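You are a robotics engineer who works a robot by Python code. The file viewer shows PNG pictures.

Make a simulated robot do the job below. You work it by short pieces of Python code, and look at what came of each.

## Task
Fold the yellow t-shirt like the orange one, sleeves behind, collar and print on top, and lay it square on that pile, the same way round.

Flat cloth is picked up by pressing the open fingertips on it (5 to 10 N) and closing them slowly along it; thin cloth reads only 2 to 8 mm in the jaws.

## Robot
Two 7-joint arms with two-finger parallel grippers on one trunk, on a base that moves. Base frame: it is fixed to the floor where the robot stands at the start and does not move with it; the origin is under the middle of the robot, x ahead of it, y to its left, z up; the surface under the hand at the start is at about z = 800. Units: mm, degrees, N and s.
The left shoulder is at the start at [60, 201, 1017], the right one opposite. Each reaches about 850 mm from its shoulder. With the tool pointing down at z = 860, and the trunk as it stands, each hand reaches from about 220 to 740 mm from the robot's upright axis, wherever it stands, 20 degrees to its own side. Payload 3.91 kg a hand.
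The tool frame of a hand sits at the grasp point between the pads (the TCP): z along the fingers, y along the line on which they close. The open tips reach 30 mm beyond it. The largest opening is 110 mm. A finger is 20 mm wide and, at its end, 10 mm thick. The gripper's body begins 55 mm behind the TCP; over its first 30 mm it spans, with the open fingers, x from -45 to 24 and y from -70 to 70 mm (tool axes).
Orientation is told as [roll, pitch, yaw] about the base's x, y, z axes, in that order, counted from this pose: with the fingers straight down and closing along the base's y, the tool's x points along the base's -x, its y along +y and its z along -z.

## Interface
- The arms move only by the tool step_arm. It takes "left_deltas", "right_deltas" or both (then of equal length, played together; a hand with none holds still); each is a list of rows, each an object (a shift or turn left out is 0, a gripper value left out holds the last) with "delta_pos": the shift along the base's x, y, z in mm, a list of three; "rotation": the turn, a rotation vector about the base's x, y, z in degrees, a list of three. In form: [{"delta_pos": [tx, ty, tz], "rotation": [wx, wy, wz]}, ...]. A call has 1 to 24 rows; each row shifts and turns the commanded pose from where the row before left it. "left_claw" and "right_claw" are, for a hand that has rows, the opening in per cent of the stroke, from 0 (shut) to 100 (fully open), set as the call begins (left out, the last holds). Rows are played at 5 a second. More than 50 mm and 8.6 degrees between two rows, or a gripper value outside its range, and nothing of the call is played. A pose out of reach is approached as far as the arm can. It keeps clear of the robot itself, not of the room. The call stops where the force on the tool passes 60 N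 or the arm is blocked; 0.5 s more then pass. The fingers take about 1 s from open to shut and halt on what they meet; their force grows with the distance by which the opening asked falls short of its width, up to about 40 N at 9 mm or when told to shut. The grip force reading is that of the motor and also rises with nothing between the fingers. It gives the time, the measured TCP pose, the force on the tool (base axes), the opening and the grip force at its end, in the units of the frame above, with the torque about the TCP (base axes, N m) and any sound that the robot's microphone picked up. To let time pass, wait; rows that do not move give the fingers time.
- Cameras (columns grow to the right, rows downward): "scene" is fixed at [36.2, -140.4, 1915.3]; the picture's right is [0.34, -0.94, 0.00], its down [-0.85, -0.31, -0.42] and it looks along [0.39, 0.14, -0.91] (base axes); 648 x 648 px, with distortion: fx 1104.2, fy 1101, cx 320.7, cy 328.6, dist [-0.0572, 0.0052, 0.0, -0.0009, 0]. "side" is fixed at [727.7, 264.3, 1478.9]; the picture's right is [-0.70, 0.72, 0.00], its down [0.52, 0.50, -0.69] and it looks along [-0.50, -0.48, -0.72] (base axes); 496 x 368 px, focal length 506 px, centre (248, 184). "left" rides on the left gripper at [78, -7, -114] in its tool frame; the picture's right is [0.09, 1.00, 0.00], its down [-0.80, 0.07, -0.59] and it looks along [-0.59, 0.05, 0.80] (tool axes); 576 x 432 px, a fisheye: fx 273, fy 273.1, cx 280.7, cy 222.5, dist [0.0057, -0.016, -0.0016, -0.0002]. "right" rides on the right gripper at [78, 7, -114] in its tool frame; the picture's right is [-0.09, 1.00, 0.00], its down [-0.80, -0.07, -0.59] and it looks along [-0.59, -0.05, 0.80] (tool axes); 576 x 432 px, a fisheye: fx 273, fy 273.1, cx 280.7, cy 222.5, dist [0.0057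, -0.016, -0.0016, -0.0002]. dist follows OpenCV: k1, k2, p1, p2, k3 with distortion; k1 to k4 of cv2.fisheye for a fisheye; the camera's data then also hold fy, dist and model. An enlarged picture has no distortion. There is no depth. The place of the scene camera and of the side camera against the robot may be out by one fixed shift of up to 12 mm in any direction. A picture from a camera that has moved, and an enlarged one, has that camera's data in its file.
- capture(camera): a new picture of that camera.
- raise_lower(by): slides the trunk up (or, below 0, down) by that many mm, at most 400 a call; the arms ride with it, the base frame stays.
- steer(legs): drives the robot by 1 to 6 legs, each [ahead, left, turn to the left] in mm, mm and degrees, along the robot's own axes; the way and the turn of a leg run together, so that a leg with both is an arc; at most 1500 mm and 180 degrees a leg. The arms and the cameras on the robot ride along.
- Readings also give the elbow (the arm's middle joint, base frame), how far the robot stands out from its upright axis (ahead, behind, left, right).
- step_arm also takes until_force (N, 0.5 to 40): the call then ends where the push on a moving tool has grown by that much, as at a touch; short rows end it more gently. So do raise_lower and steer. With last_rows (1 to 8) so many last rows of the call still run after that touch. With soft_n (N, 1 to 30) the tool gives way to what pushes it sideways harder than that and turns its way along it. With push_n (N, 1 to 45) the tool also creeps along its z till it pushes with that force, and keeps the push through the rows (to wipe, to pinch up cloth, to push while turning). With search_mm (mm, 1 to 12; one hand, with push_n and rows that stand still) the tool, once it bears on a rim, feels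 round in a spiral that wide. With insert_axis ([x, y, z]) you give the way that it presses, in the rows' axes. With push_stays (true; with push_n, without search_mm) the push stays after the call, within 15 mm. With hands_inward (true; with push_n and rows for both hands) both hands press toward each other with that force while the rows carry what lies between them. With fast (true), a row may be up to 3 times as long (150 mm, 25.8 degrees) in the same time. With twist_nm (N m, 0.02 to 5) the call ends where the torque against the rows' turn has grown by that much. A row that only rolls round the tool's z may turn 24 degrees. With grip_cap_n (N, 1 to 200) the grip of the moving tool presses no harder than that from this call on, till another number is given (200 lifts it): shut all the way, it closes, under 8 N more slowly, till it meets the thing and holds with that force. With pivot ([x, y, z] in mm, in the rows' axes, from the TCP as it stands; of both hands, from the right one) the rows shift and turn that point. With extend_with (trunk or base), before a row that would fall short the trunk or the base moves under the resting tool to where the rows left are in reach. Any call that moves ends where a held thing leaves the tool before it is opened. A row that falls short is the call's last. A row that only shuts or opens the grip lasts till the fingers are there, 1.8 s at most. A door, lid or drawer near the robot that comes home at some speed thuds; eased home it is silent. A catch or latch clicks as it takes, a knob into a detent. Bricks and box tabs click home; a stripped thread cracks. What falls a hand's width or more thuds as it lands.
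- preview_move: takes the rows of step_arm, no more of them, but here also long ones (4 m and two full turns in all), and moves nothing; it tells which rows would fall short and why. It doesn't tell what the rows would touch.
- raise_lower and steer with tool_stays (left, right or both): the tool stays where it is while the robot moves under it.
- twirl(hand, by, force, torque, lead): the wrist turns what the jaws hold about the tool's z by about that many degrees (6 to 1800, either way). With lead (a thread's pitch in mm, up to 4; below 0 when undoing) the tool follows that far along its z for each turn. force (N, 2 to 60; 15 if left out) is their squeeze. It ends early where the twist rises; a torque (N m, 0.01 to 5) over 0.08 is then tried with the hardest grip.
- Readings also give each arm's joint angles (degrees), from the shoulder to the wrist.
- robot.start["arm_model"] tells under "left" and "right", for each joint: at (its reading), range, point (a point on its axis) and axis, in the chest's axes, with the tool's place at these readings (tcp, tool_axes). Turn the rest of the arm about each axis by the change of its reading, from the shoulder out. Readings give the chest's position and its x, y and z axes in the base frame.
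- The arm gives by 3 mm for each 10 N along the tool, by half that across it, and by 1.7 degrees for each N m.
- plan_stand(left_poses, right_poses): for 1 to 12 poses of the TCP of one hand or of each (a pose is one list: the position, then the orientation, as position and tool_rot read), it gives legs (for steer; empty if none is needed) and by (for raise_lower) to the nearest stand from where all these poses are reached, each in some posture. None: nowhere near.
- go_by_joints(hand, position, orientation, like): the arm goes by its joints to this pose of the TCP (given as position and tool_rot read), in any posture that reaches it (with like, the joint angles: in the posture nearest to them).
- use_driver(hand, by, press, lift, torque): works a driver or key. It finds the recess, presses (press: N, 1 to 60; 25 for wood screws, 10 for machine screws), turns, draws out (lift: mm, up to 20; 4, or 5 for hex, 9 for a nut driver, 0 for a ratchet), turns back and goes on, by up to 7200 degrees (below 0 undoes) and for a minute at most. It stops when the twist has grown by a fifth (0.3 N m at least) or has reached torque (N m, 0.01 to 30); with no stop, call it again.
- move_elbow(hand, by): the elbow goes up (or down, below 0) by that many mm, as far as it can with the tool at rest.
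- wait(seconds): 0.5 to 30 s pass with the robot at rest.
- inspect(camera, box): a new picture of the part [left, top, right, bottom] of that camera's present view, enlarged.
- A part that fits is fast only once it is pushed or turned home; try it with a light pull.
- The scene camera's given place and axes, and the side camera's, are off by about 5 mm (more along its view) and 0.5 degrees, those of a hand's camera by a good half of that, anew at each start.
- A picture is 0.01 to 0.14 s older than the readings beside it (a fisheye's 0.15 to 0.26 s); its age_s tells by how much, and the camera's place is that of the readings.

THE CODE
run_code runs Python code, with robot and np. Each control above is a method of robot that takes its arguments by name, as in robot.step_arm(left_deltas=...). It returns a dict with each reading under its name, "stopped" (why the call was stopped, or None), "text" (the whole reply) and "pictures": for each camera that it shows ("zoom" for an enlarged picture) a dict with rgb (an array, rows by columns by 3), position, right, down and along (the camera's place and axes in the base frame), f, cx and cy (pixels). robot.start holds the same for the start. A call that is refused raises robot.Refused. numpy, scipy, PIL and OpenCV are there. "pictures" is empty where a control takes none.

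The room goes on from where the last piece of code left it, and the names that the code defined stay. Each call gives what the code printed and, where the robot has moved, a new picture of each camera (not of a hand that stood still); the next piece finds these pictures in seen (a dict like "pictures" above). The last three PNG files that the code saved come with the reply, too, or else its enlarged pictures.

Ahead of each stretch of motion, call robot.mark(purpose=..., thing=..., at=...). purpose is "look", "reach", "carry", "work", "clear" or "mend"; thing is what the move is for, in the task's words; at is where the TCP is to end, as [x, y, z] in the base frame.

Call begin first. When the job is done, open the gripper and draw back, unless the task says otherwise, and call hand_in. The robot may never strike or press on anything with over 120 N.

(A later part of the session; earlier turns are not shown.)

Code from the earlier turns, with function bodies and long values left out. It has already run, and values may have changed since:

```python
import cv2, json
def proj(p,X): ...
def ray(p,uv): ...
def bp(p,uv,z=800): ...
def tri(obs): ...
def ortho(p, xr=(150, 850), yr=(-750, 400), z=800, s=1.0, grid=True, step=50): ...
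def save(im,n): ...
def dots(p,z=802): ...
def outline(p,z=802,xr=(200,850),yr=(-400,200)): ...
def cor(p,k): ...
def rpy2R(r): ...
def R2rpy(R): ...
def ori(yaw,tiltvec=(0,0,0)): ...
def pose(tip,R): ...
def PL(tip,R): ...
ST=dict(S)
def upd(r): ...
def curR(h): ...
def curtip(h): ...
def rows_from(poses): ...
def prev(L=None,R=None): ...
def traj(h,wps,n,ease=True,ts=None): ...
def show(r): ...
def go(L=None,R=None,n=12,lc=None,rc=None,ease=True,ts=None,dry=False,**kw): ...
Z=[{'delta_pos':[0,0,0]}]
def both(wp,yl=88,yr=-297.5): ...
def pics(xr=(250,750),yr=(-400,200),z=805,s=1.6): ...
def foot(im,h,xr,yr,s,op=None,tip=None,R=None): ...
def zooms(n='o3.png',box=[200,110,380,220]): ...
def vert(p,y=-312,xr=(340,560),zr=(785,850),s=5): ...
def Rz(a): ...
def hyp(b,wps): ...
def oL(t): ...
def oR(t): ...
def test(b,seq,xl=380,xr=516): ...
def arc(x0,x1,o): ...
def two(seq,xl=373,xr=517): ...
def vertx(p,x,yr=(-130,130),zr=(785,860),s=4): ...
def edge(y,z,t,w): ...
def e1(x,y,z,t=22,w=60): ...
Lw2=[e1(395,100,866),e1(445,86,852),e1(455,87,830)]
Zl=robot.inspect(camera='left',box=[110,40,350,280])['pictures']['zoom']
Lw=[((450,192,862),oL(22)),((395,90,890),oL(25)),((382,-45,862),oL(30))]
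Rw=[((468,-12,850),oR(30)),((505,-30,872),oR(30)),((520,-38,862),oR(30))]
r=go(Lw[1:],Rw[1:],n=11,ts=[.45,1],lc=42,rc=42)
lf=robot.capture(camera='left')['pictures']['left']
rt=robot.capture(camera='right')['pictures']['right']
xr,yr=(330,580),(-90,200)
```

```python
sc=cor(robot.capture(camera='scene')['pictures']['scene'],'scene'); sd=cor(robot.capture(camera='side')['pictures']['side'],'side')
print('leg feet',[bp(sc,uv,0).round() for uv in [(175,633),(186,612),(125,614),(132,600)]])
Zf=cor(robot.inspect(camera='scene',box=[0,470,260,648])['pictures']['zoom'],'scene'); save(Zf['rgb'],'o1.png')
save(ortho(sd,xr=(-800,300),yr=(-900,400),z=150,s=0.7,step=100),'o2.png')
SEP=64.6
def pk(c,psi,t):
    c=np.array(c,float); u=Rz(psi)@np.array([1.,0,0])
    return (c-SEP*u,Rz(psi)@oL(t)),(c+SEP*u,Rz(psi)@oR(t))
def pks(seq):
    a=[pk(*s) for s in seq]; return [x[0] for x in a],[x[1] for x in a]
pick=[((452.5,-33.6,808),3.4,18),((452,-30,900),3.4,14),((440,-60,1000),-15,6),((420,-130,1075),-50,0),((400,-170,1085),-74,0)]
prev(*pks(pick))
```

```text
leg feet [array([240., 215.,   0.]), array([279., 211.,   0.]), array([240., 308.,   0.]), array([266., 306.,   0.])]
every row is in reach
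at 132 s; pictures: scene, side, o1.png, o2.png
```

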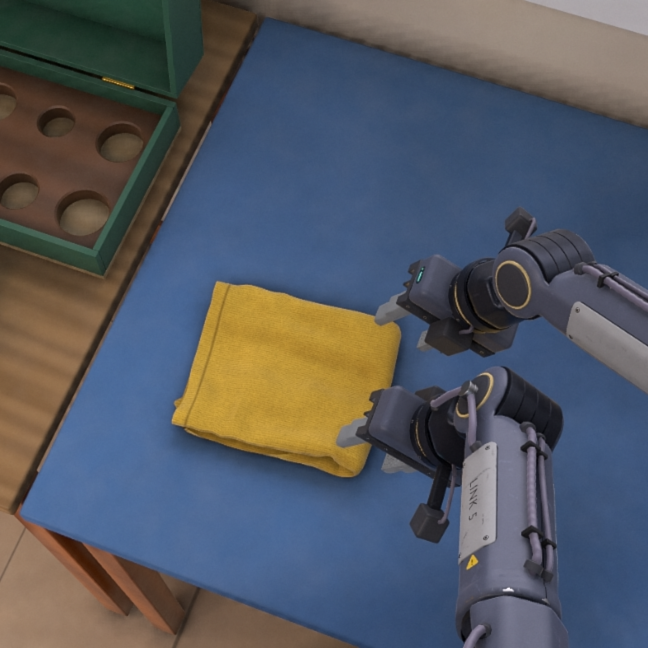

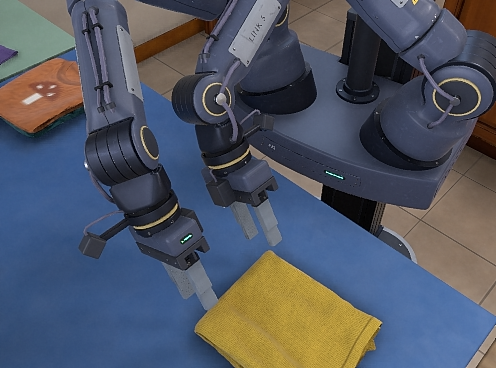

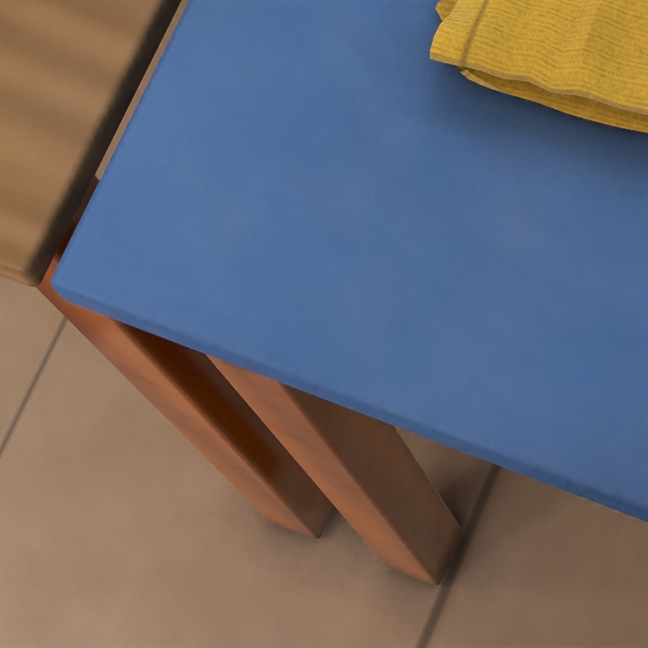

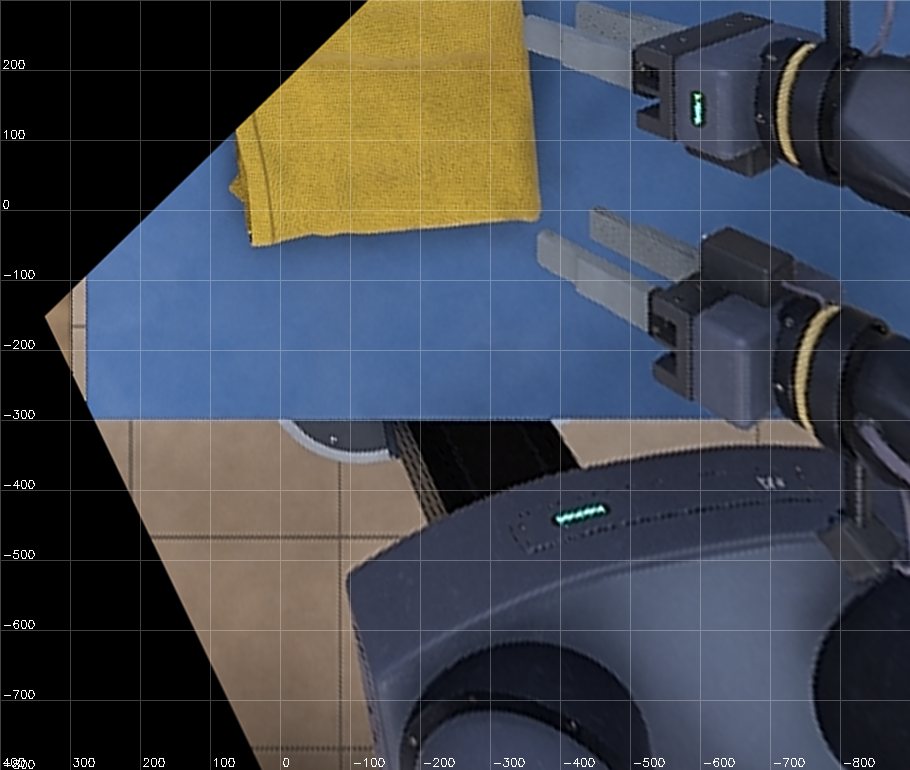

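```python
def hyp(b,wps):
    c=ST['robot x, y, heading']; Rb=Rz(b[2]); Rc=Rz(c[2])
    return [(Rc@Rb.T@(np.array(p,float)-np.array([b[0],b[1],0]))+np.array([c[0],c[1],0]),Rc@Rb.T@R) for p,R in wps]
def laypath(T):
    out=[]
    for s,z,t in [(-200,1085,0),(-235,1050,0),(-120,945,.4*T),(0,842,T),(25,900,T*.7)]:
        out.append(((485+s*np.cos(np.radians(6)),-663+s*np.sin(np.radians(6)),z),-84,-t))
    return out
print((Rz(-84)@oL(-25))[:,2], 'tips point to the collar end' )
for b in [(-20,-480,0),(-10,-485,0),(-20,-440,-8),(-70,-665,0)]:
    for T in (20,30):
        a=pks(pick); l=pks(laypath(T)); print(b,T,end=' '); prev(a[0]+hyp(b,l[0]),a[1]+hyp(b,l[1]))
```

```text
[-0.42030311 -0.04417564 -0.90630779] tips point to the collar end
(-20, -480, 0) 20 every row is in reach
(-20, -480, 0) 30 every row is in reach
(-10, -485, 0) 20 every row is in reach
(-10, -485, 0) 30 every row is in reach
(-20, -440, -8) 20 every row is in reach
(-20, -440, -8) 30 every row is in reach
(-70, -665, 0) 20 every row is in reach
(-70, -665, 0) 30 every row is in reach
at 132 s; pictures: scene, side
```

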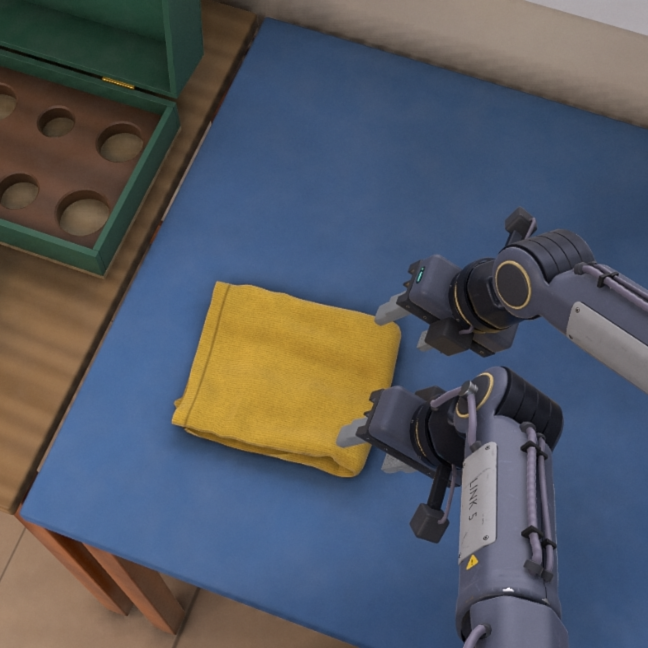

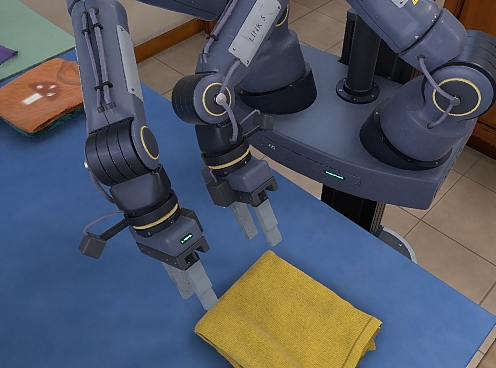

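```python
robot.mark(purpose='reach',thing='folded end of the yellow t-shirt',at=[388,-47,837])
r=go(*pks([((452.7,-41,838),3.4,20),((452.5,-33.3,808.5),3.4,18)]),n=8,lc=27,rc=27)
zooms(box=[180,110,390,250])
save(cv2.resize(robot.inspect(camera='side',box=[170,220,330,340])['pictures']['zoom']['rgb'],None,fx=2,fy=2),'o2.png')
```

```text
stopped None t 134.1
left tip [388.  -36.7 808.1] rot [18.0, 0.1, 3.5] F [0.8, 0.3, 0.5] open 30.0 grip 0.1
right tip [516.7 -28.8 808.4] rot [-18.2, 0.2, -176.9] F [-0.5, -0.1, -0.1] open 29.6 grip 0.0
at 134 s; pictures: scene, right, left, side, o3.png, o2.png
```

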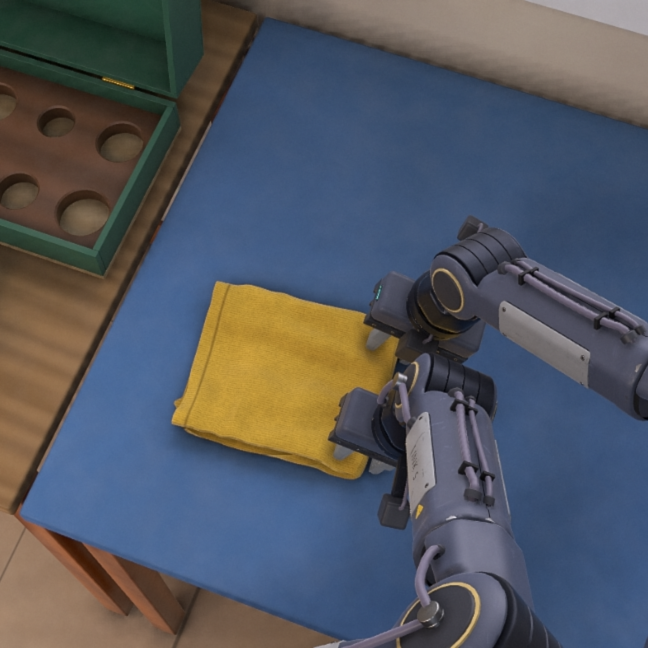

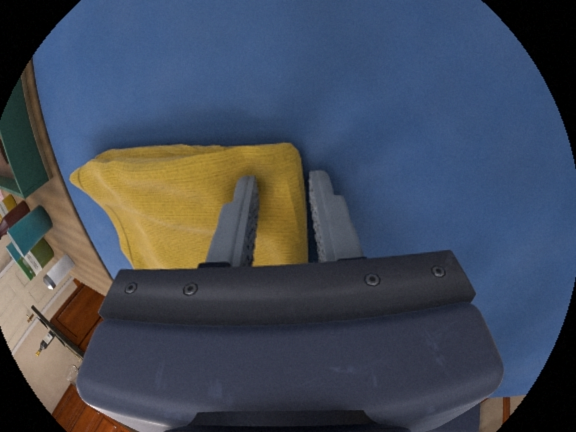

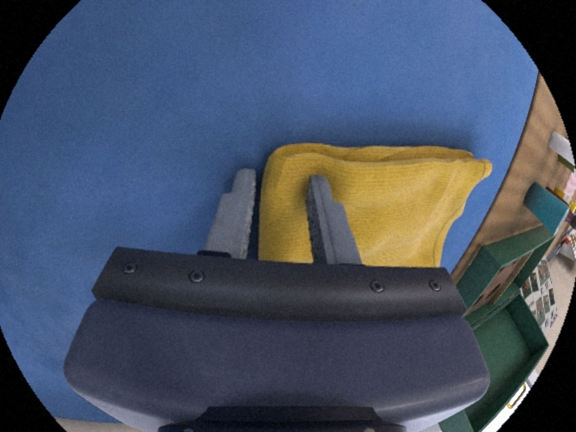

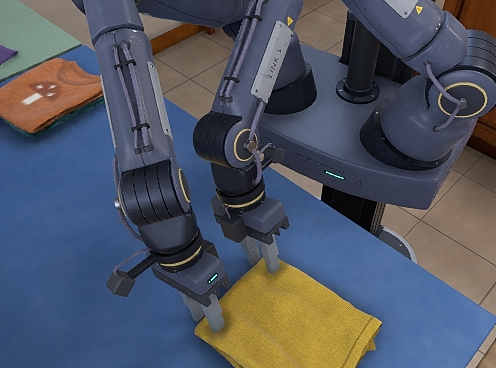

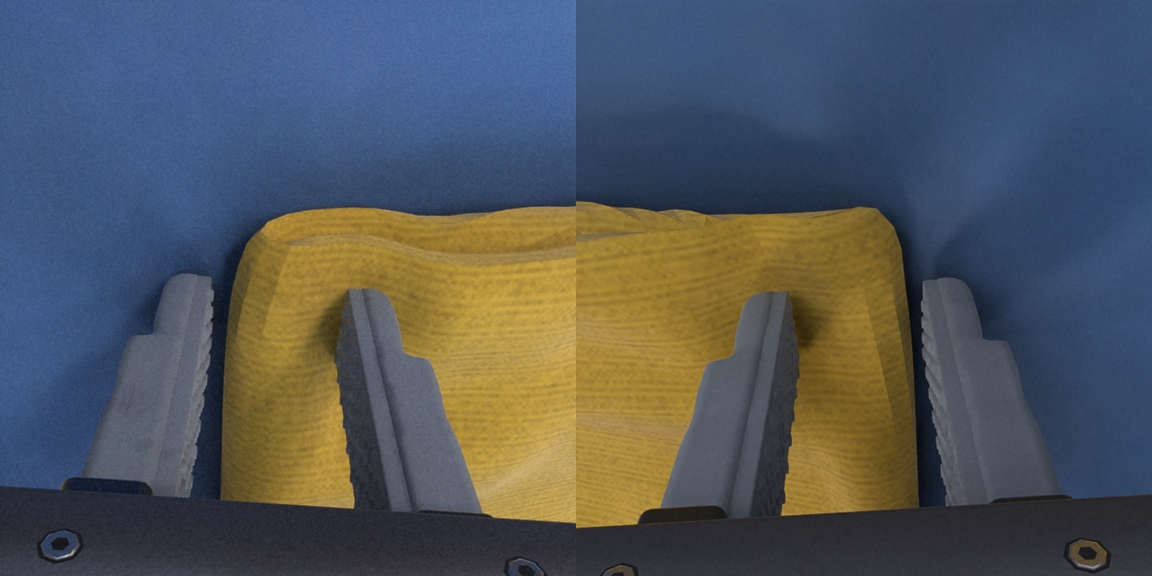

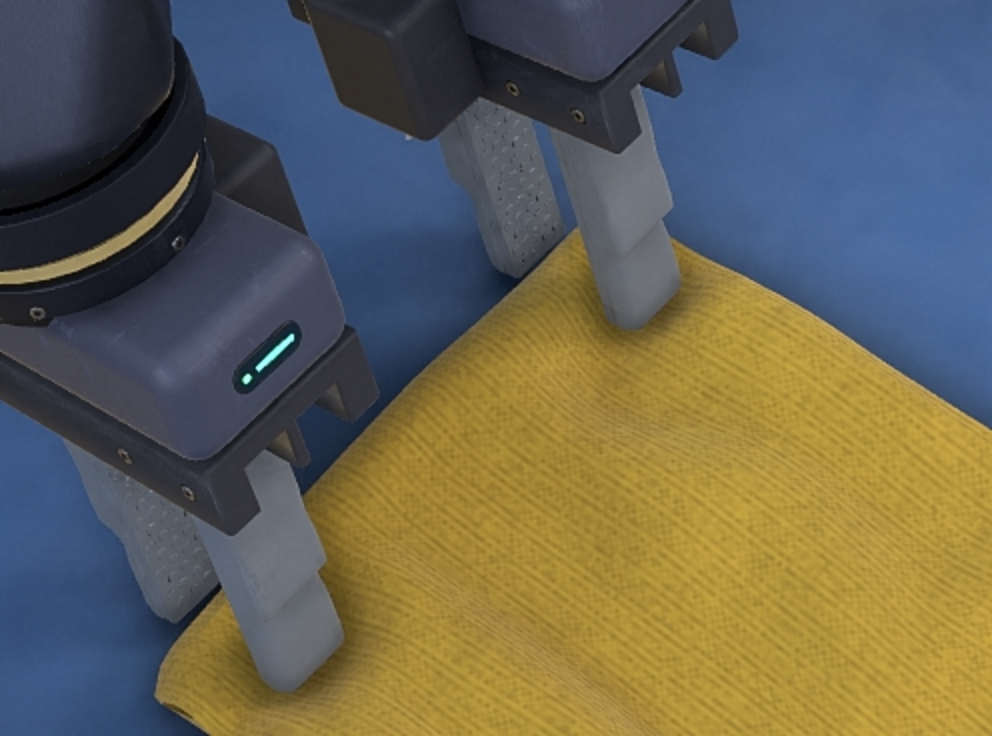

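```python
robot.mark(purpose='work',thing='grip the folded end of the yellow t-shirt',at=[388,-46,837])
r=upd(robot.step_arm(left_deltas=Z,right_deltas=Z,left_claw=17,right_claw=17)); show(r)
r=upd(robot.step_arm(left_deltas=Z*4,right_deltas=Z*4,left_claw=0,right_claw=0)); show(r)
zooms(box=[180,110,390,250])
pics(xr=(320,580),yr=(-100,220),z=812,s=3)
```

```text
stopped None t 135.2
left tip [387.9 -36.4 808.2] rot [18.2, 0.2, 3.5] F [0.4, 0.4, 1.2] open 16.6 grip 1.2
right tip [516.8 -29.5 808.9] rot [-18.3, 0.2, -176.9] F [-0.5, 0.3, 0.3] open 18.9 grip 0.5
stopped None t 136.9
left tip [388.  -36.2 810. ] rot [18.5, 0.0, 3.6] F [0.5, 1.9, 6.6] open 6.7 grip 33.1
right tip [516.4 -28.  810.7] rot [-18.4, 0.3, -176.9] F [-0.9, 0.4, 5.1] open 6.3 grip 17.6
at 137 s; pictures: scene, right, left, side, o3.png, o1.png, o2.png
```

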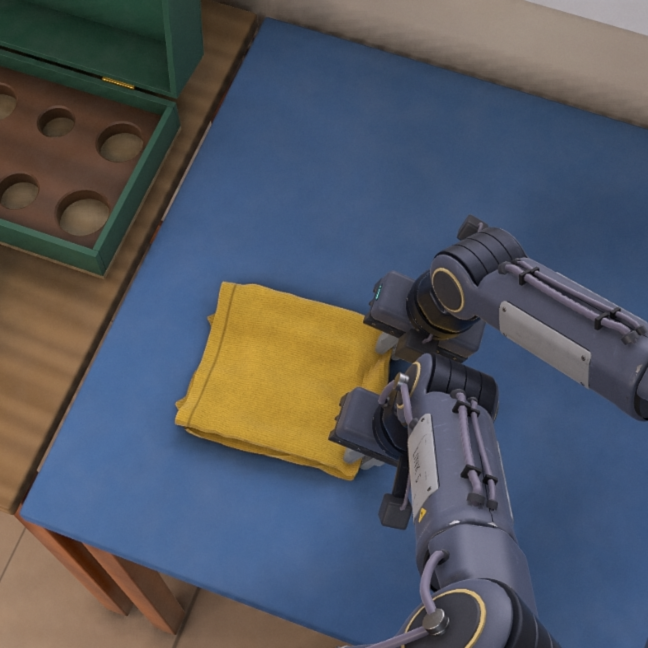

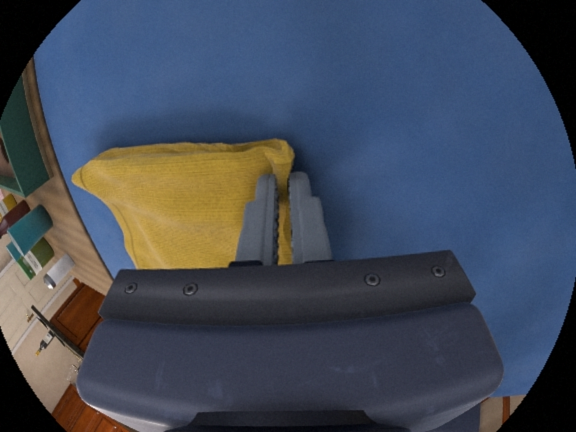

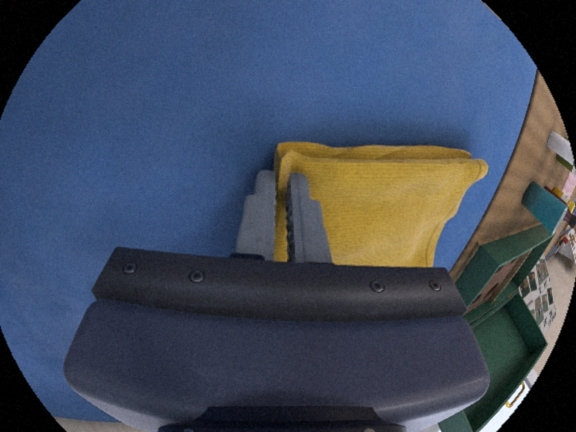

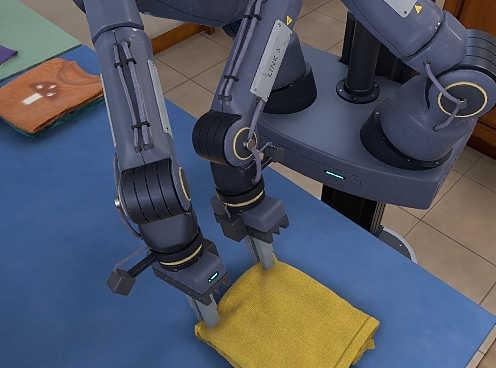

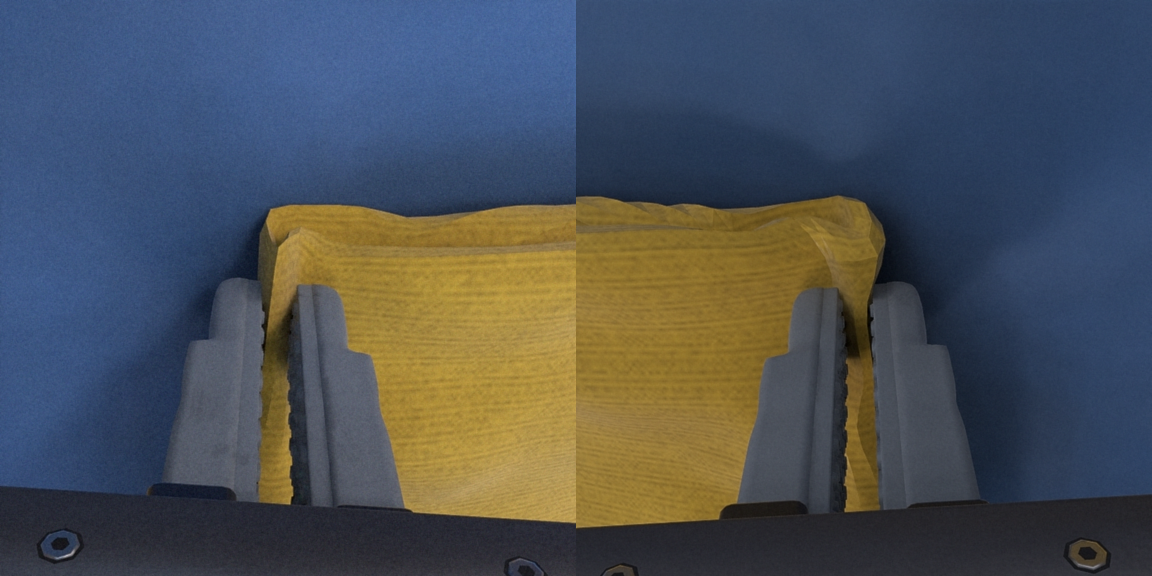

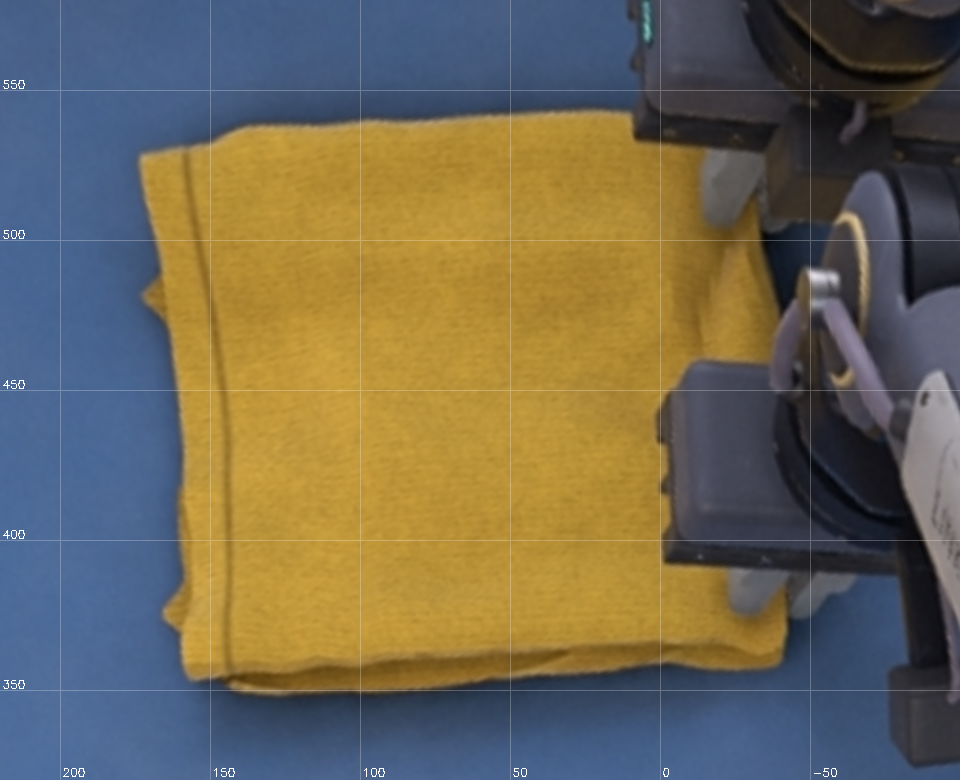

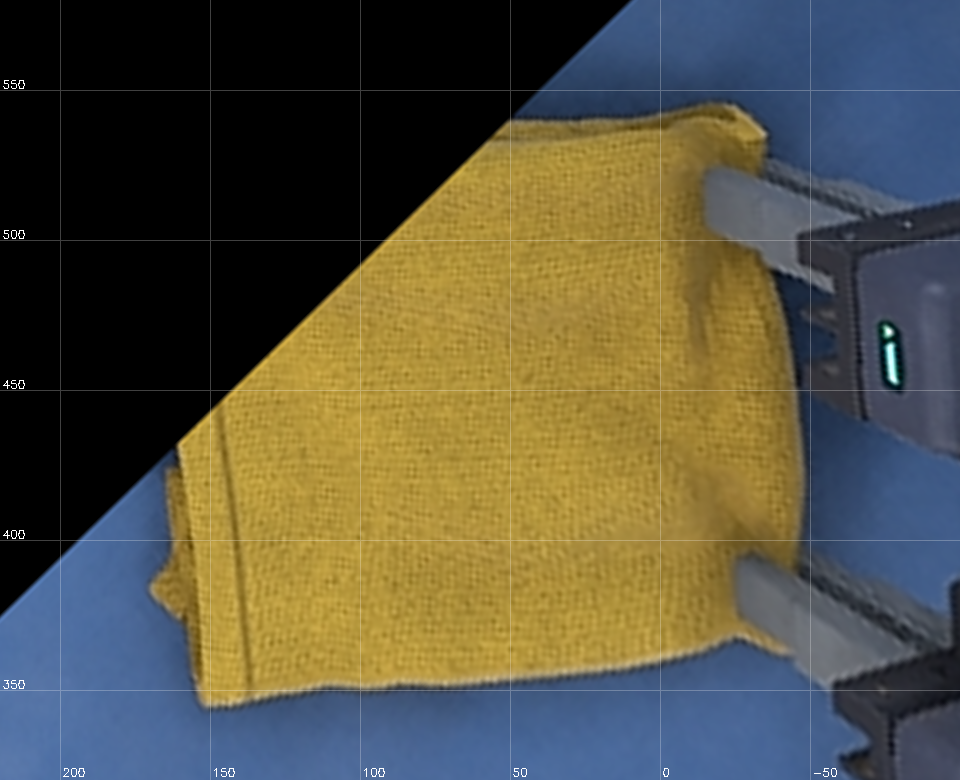

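```python
lift=[((452.3,-28,870),3.4,15),((448,-35,970),0,8),((438,-65,1040),-18,3),((420,-120,1075),-48,0),((400,-165,1085),-74,0)]
go(*pks(lift),n=24,dry=True)
robot.mark(purpose='carry',thing='folded yellow t-shirt to the pile',at=[382,-103,1115])
r=go(*pks(lift),n=24)
zooms(box=[130,60,450,270])
```

```text
max step [(np.float64(25.6), np.float64(6.0)), (np.float64(26.5), np.float64(6.1))]
every row is in reach
stopped None t 142.3
left tip [ 382.4 -103.4 1083. ] rot [-0.3, 0.1, -73.9] F [0.6, 0.2, -0.3] open 5.9 grip 30.2
right tip [ 418.3 -228.6 1082.5] rot [0.4, -0.2, 106.2] F [-0.2, 0.4, -0.7] open 4.4 grip 40.0
at 142 s; pictures: scene, right, left, side, o3.png
```

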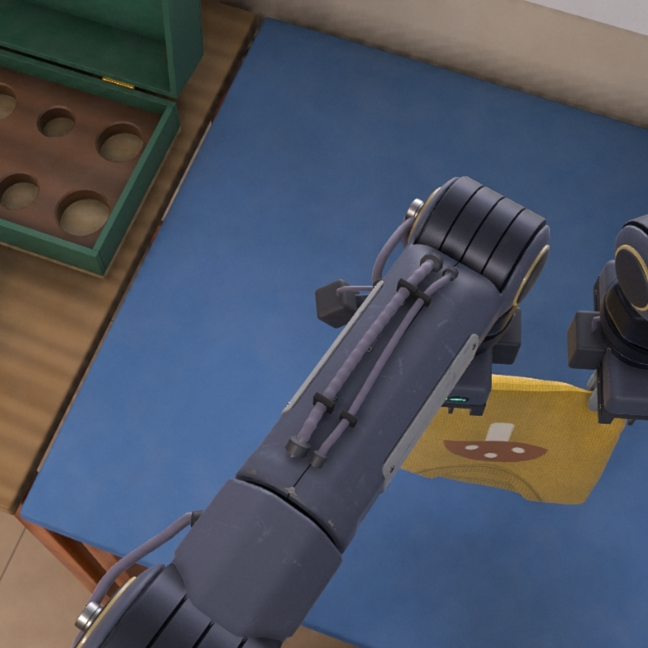

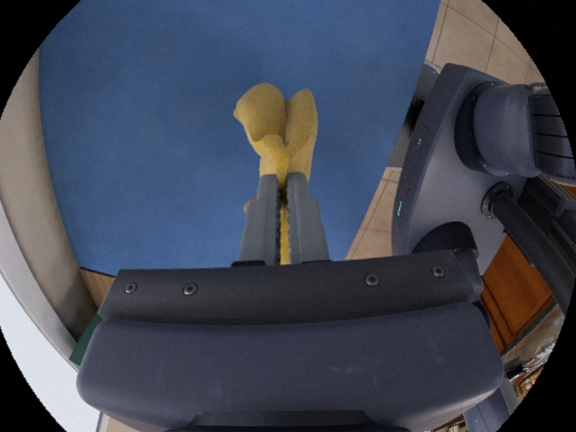

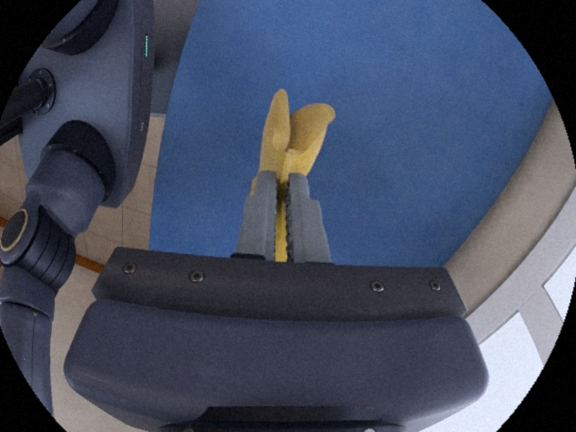

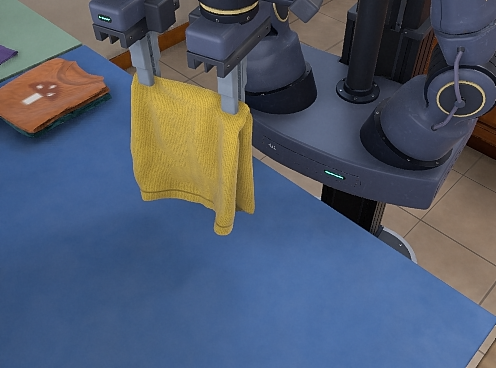

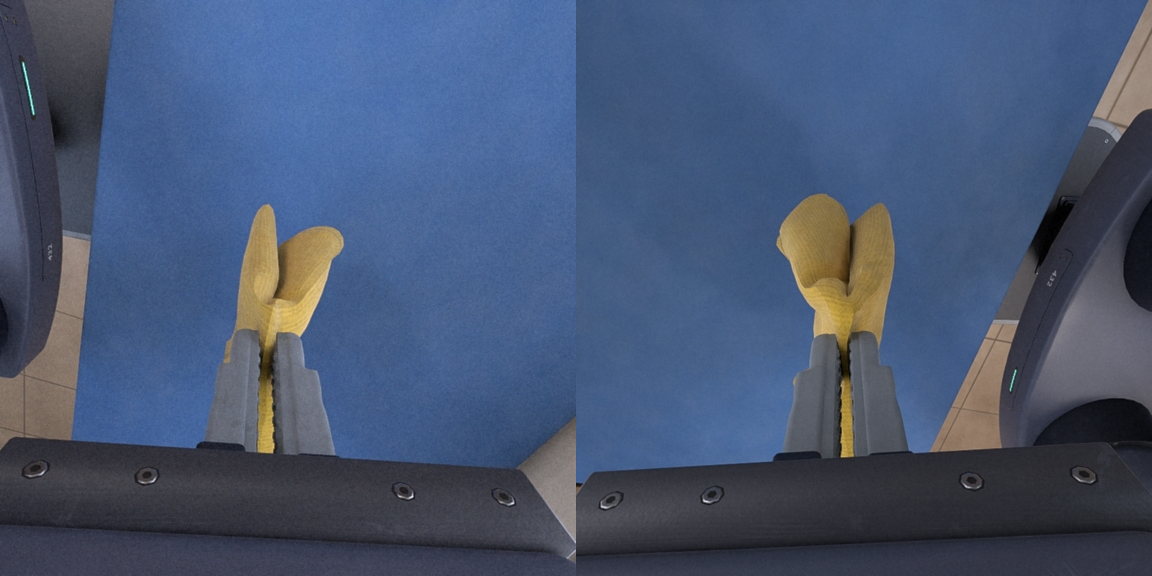

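```python
robot.mark(purpose='carry',thing='folded yellow t-shirt to the pile',at=[378,-475,1113])
r=upd(robot.steer(legs=[[-35,-300,-10.1]])); show(r); print(r['robot x, y, heading'])
save(cv2.resize(robot.inspect(camera='side',box=[0,0,200,150])['pictures']['zoom']['rgb'],None,fx=2,fy=2),'o1.png')
rt=robot.capture(camera='right')['pictures']['right']; lf=robot.capture(camera='left')['pictures']['left']
xr,yr=(230,560),(-820,-520)
save(np.hstack([ortho(lf,xr=xr,yr=yr,z=829,s=2.2,step=20),ortho(rt,xr=xr,yr=yr,z=829,s=2.2,step=20)]),'o2.png')
```

```text
stopped None t 144.8
left tip [ 378.7 -475.  1083. ] rot [-0.3, 0.2, -83.7] F [0.8, -0.2, -0.3] open 5.9 grip 30.3
right tip [ 392.8 -604.4 1082.5] rot [0.4, -0.2, 96.4] F [-0.3, 0.5, -0.5] open 4.1 grip 40.2
[-18.4, -472.8, -0.0]
at 145 s; pictures: scene, right, left, side, o1.png, o2.png
```

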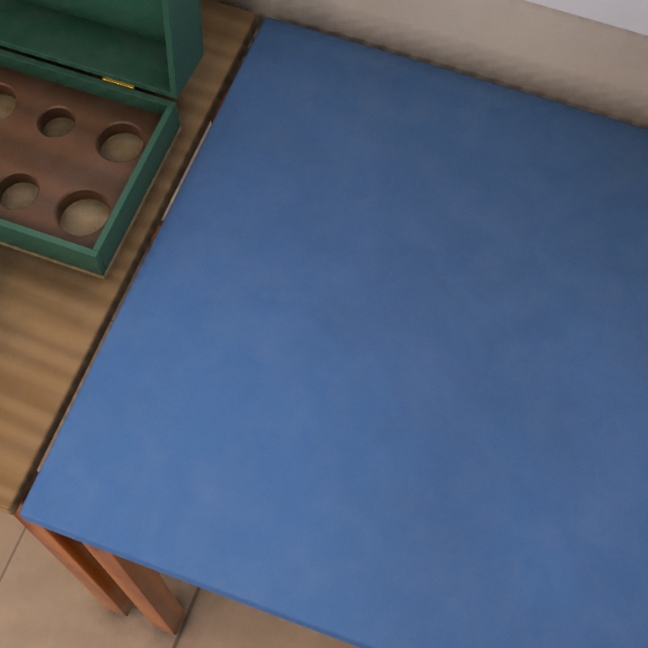

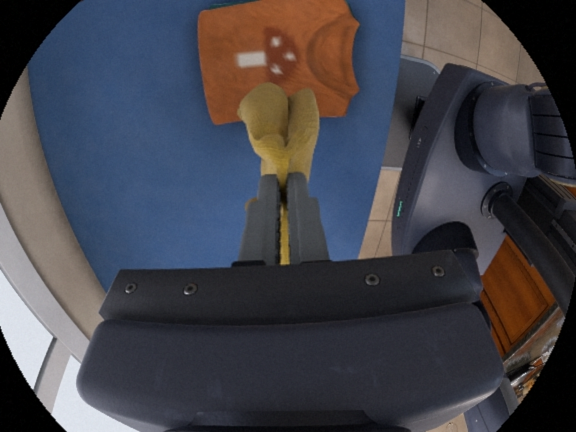

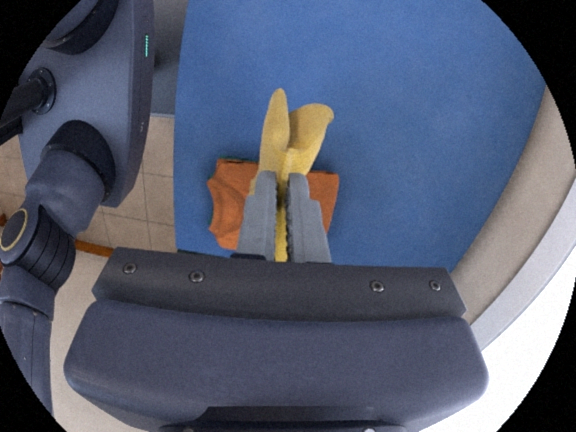

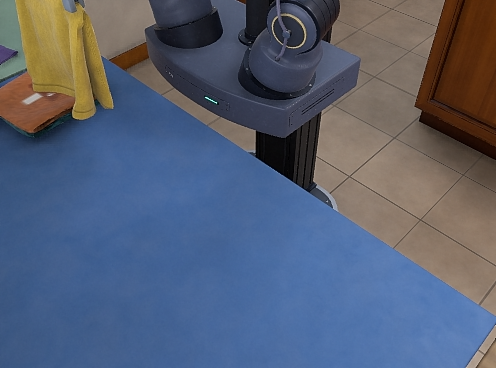

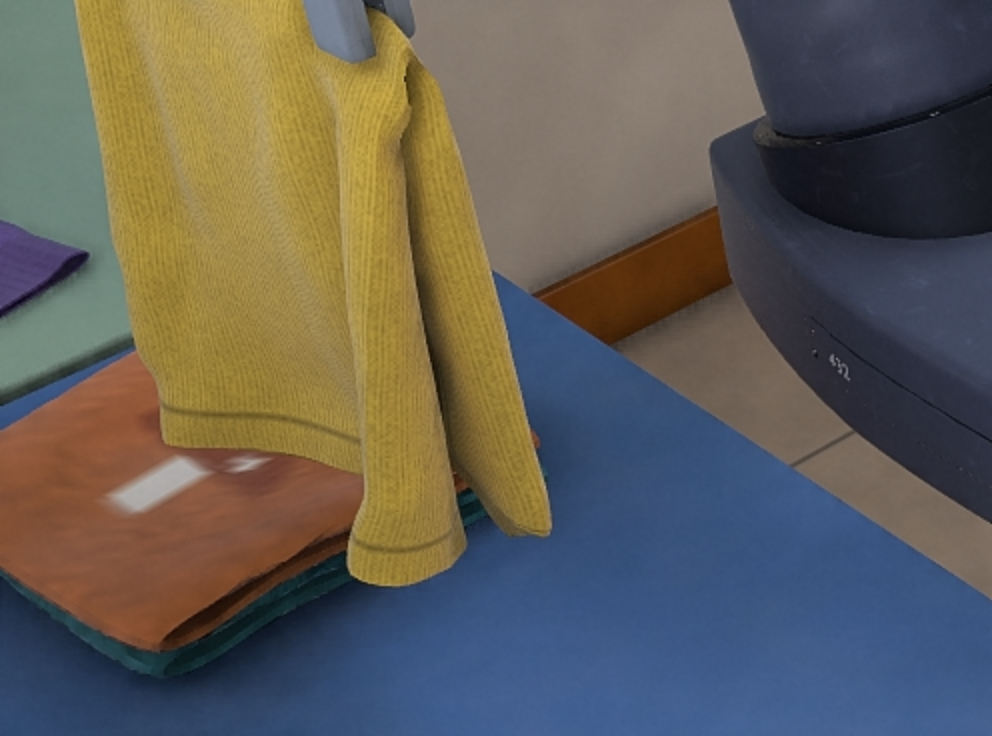

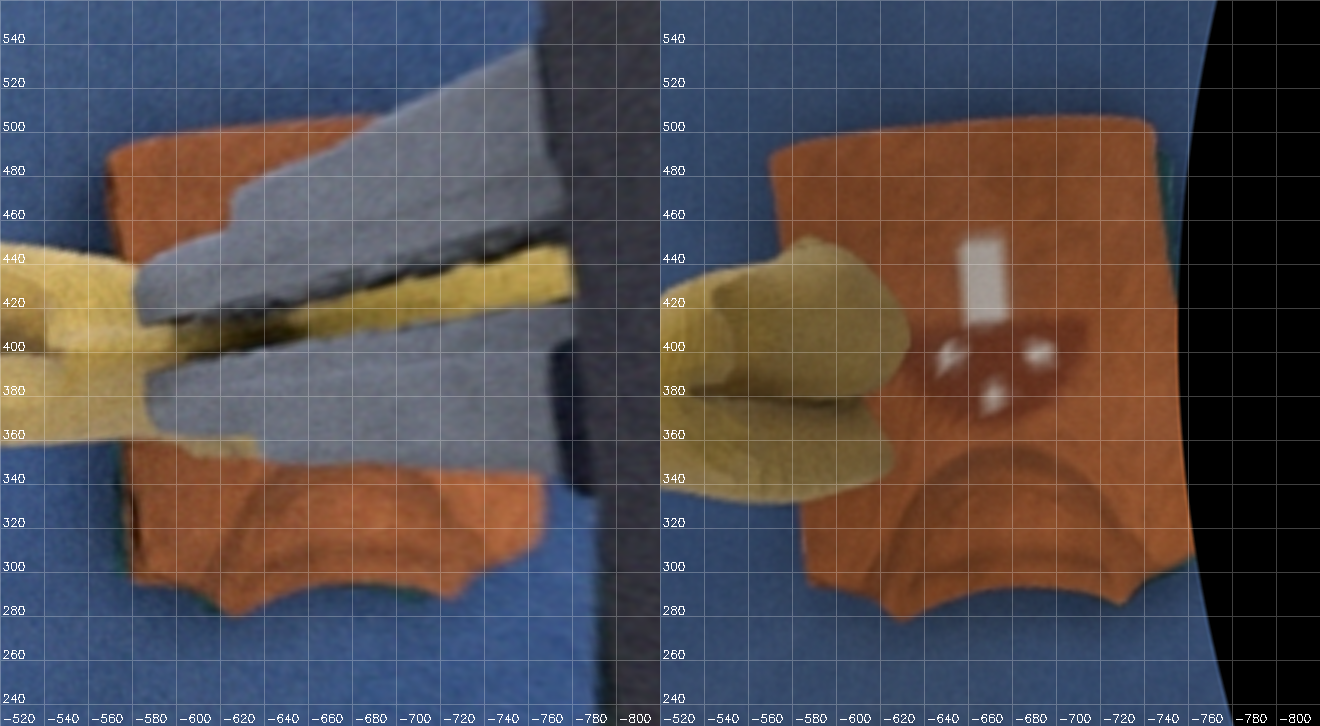

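```python
Zs4=cor(robot.inspect(camera='side',box=[0,0,200,150])['pictures']['zoom'],'side')
for uv,y in [((400,585),-452),((548,533),-452),((165,445),-625)]:
    d=ray(Zs4,np.array(uv)/2); o=Zs4['position']; print((o+d*(y-o[1])/d[1]).round())
AX=5.9
def lay(s,z,t): return ((489+s*np.cos(np.radians(AX)),-657.7+s*np.sin(np.radians(AX)),z),AX-90,-t)
p1=[((300,-630,1082),AX-90,0),lay(-250,1066,0),lay(-253,1036,0)]
p2=[lay(-195,1024,3),lay(-120,990,10),lay(-57,930,19),lay(-20,878,25),lay(-4,847,28)]
prev(*pks(p1+p2+[lay(22,880,25)]))
go(*pks(p1),n=16,dry=True)
```

```text
[ 433. -452.  897.]
[ 370. -452.  886.]
[ 439. -625.  876.]
every row is in reach
max step [(np.float64(22.6), np.float64(0.1)), (np.float64(22.6), np.float64(0.1))]
every row is in reach
at 146 s; pictures: scene, side, 263_zoom.png
```

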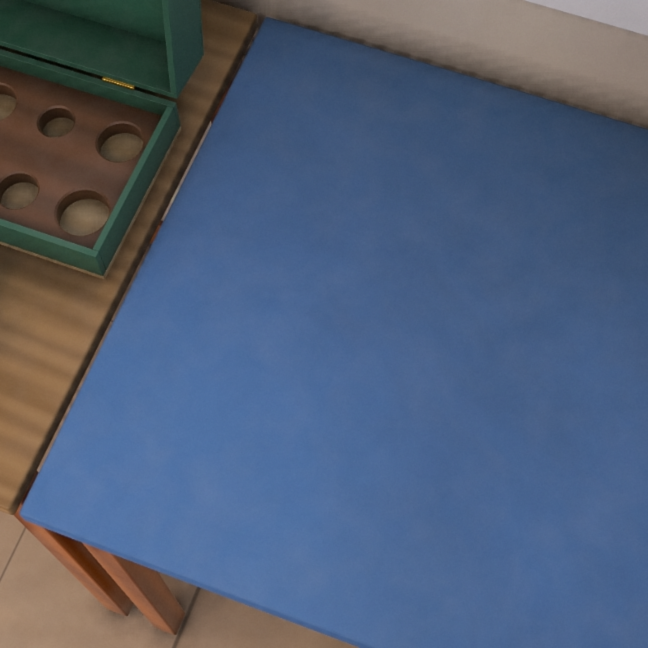

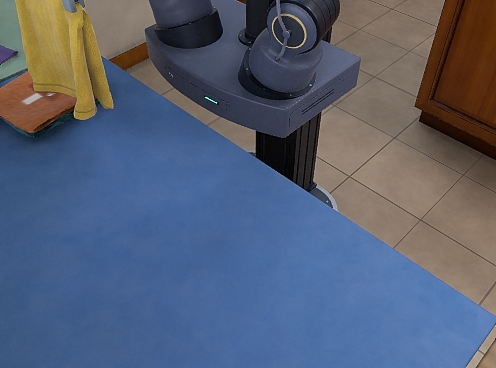

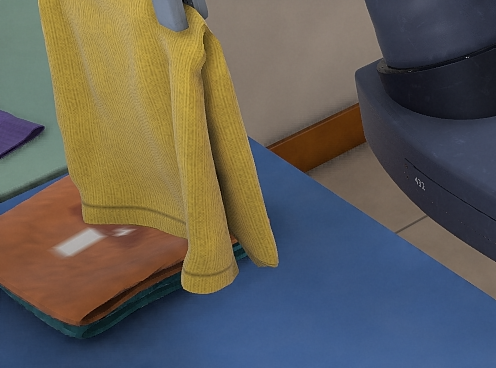

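```python
robot.mark(purpose='carry',thing='folded yellow t-shirt onto the pile',at=[230,-620,1048])
p1=[((300,-630,1082),AX-90,0),lay(-251,1062,0),lay(-256,1020,0)]
r=go(*pks(p1),n=17)
save(cv2.resize(robot.inspect(camera='side',box=[0,0,200,150])['pictures']['zoom']['rgb'],None,fx=2,fy=2),'o1.png')
zooms(box=[130,20,450,250])
```

```text
stopped None t 150.5
left tip [ 227.6 -620.  1019.9] rot [-0.1, 0.0, -83.9] F [0.6, -0.1, -0.2] open 5.9 grip 30.3
right tip [ 240.5 -748.6 1019.7] rot [0.2, 0.2, 96.1] F [-0.3, 0.3, -0.3] open 4.1 grip 39.1
at 151 s; pictures: scene, right, left, side, o1.png, o3.png
```

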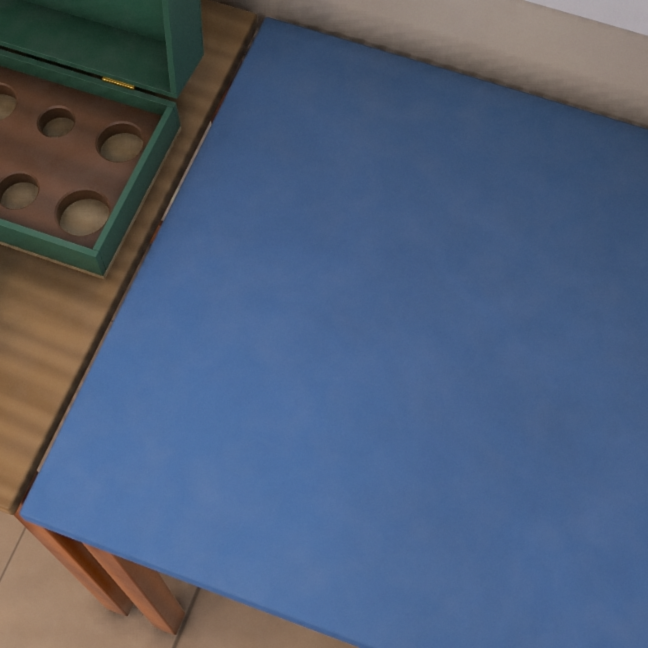

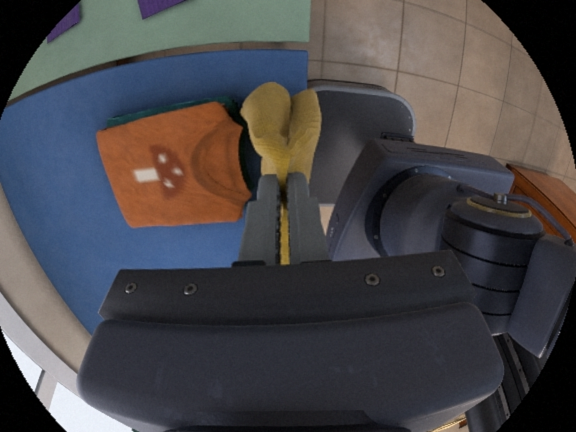

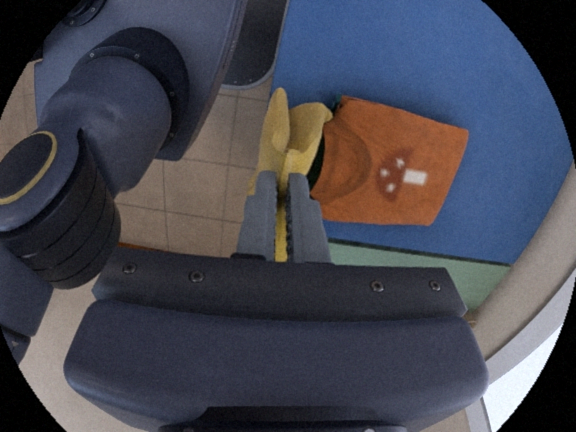

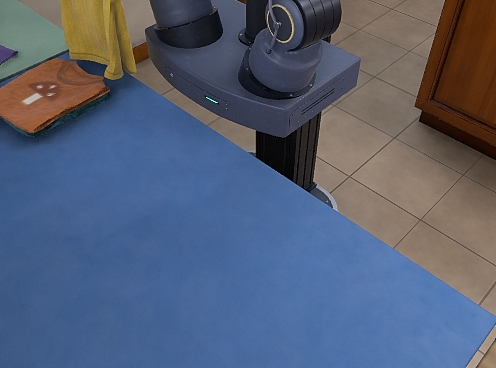

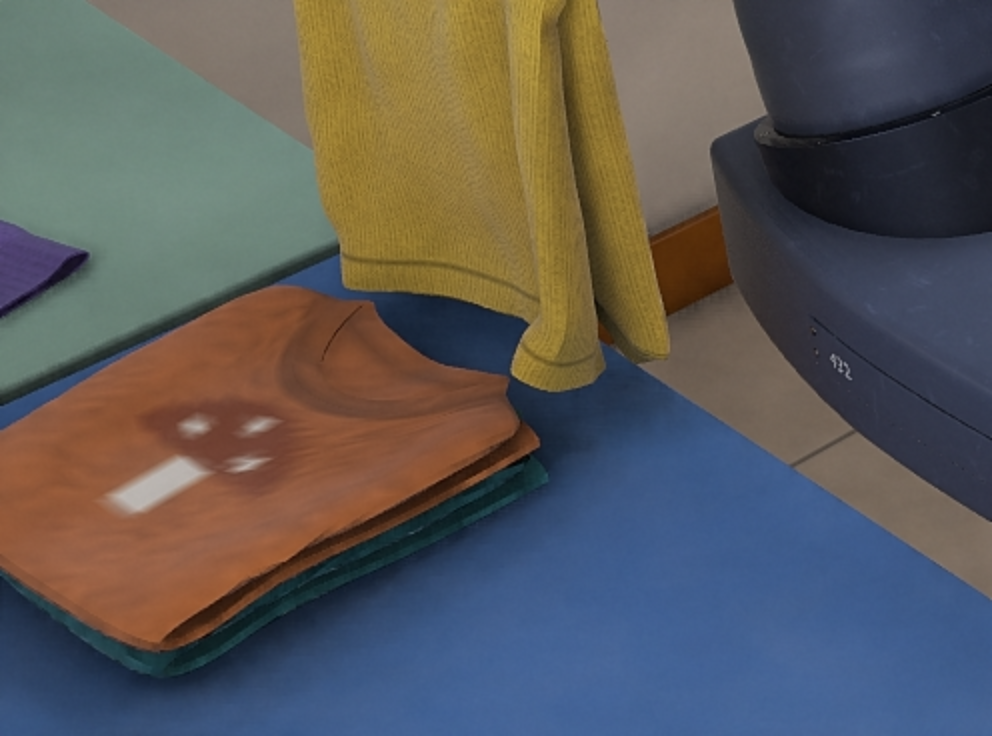

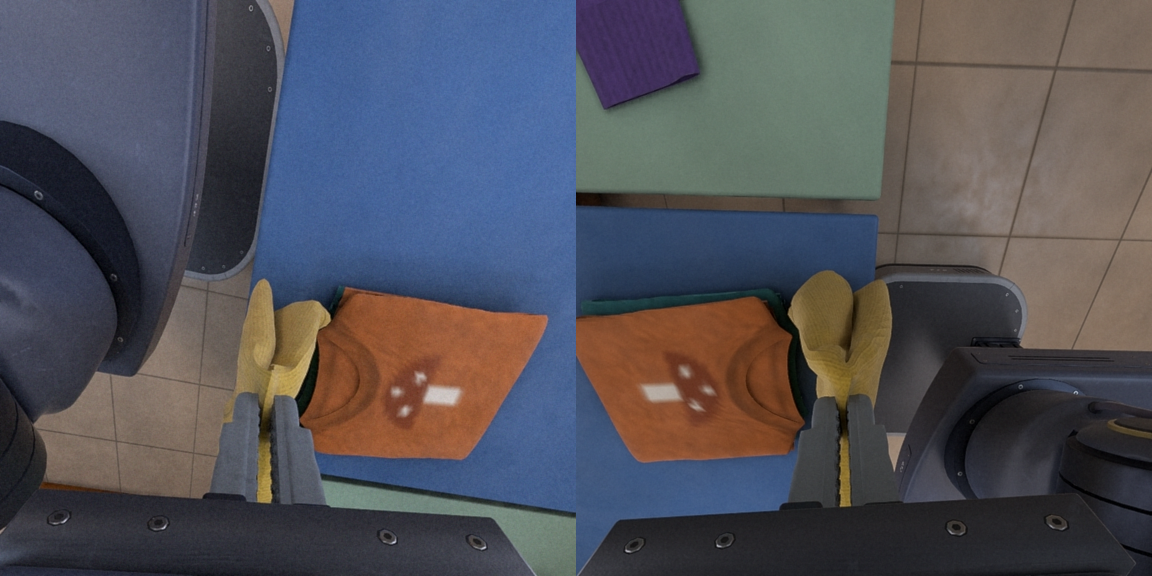

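```python
robot.mark(purpose='carry',thing='lay the folded yellow t-shirt on the pile',at=[492,-594,874])
p2=[lay(-232,1009,1),lay(-185,1002,4),lay(-118,976,11),lay(-57,924,19),lay(-24,878,25),lay(-8,848,28)]
go(*pks(p2),n=24,dry=True)
r=go(*pks(p2),n=24)
save(cv2.resize(robot.inspect(camera='side',box=[0,20,160,140])['pictures']['zoom']['rgb'],None,fx=2,fy=2),'o1.png')
rt=robot.capture(camera='right')['pictures']['right']; lf=robot.capture(camera='left')['pictures']['left']
xr,yr=(230,560),(-820,-520)
ORG=np.array([(490,-570),(505,-660),(504,-744),(312,-768),(287,-728),(294,-678),(279,-629),(297,-586)],float)
def org(im,xr,yr,s):
    cv2.polylines(im,[np.array([[(yr[1]-y)*s,(xr[1]-x)*s] for x,y in ORG]).astype(np.int32)],True,(255,0,0),1); return im
save(np.hstack([org(ortho(lf,xr=xr,yr=yr,z=848,s=2.2,step=20),xr,yr,2.2),org(ortho(rt,xr=xr,yr=yr,z=848,s=2.2,step=20),xr,yr,2.2)]),'o2.png')
```

```text
max step [(np.float64(17.5), np.float64(1.7)), (np.float64(17.5), np.float64(1.7))]
every row is in reach
stopped None t 156.3
left tip [ 473.8 -593.9  851.9] rot [-28.3, -0.3, -84.3] F [-2.0, -0.7, 9.4] open 6.3 grip 31.5
right tip [ 487.1 -722.2  850.3] rot [28.1, -0.1, 95.7] F [-2.3, -1.0, 6.0] open 4.4 grip 40.8
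at 156 s; pictures: scene, right, left, side, o1.png, o2.png
```

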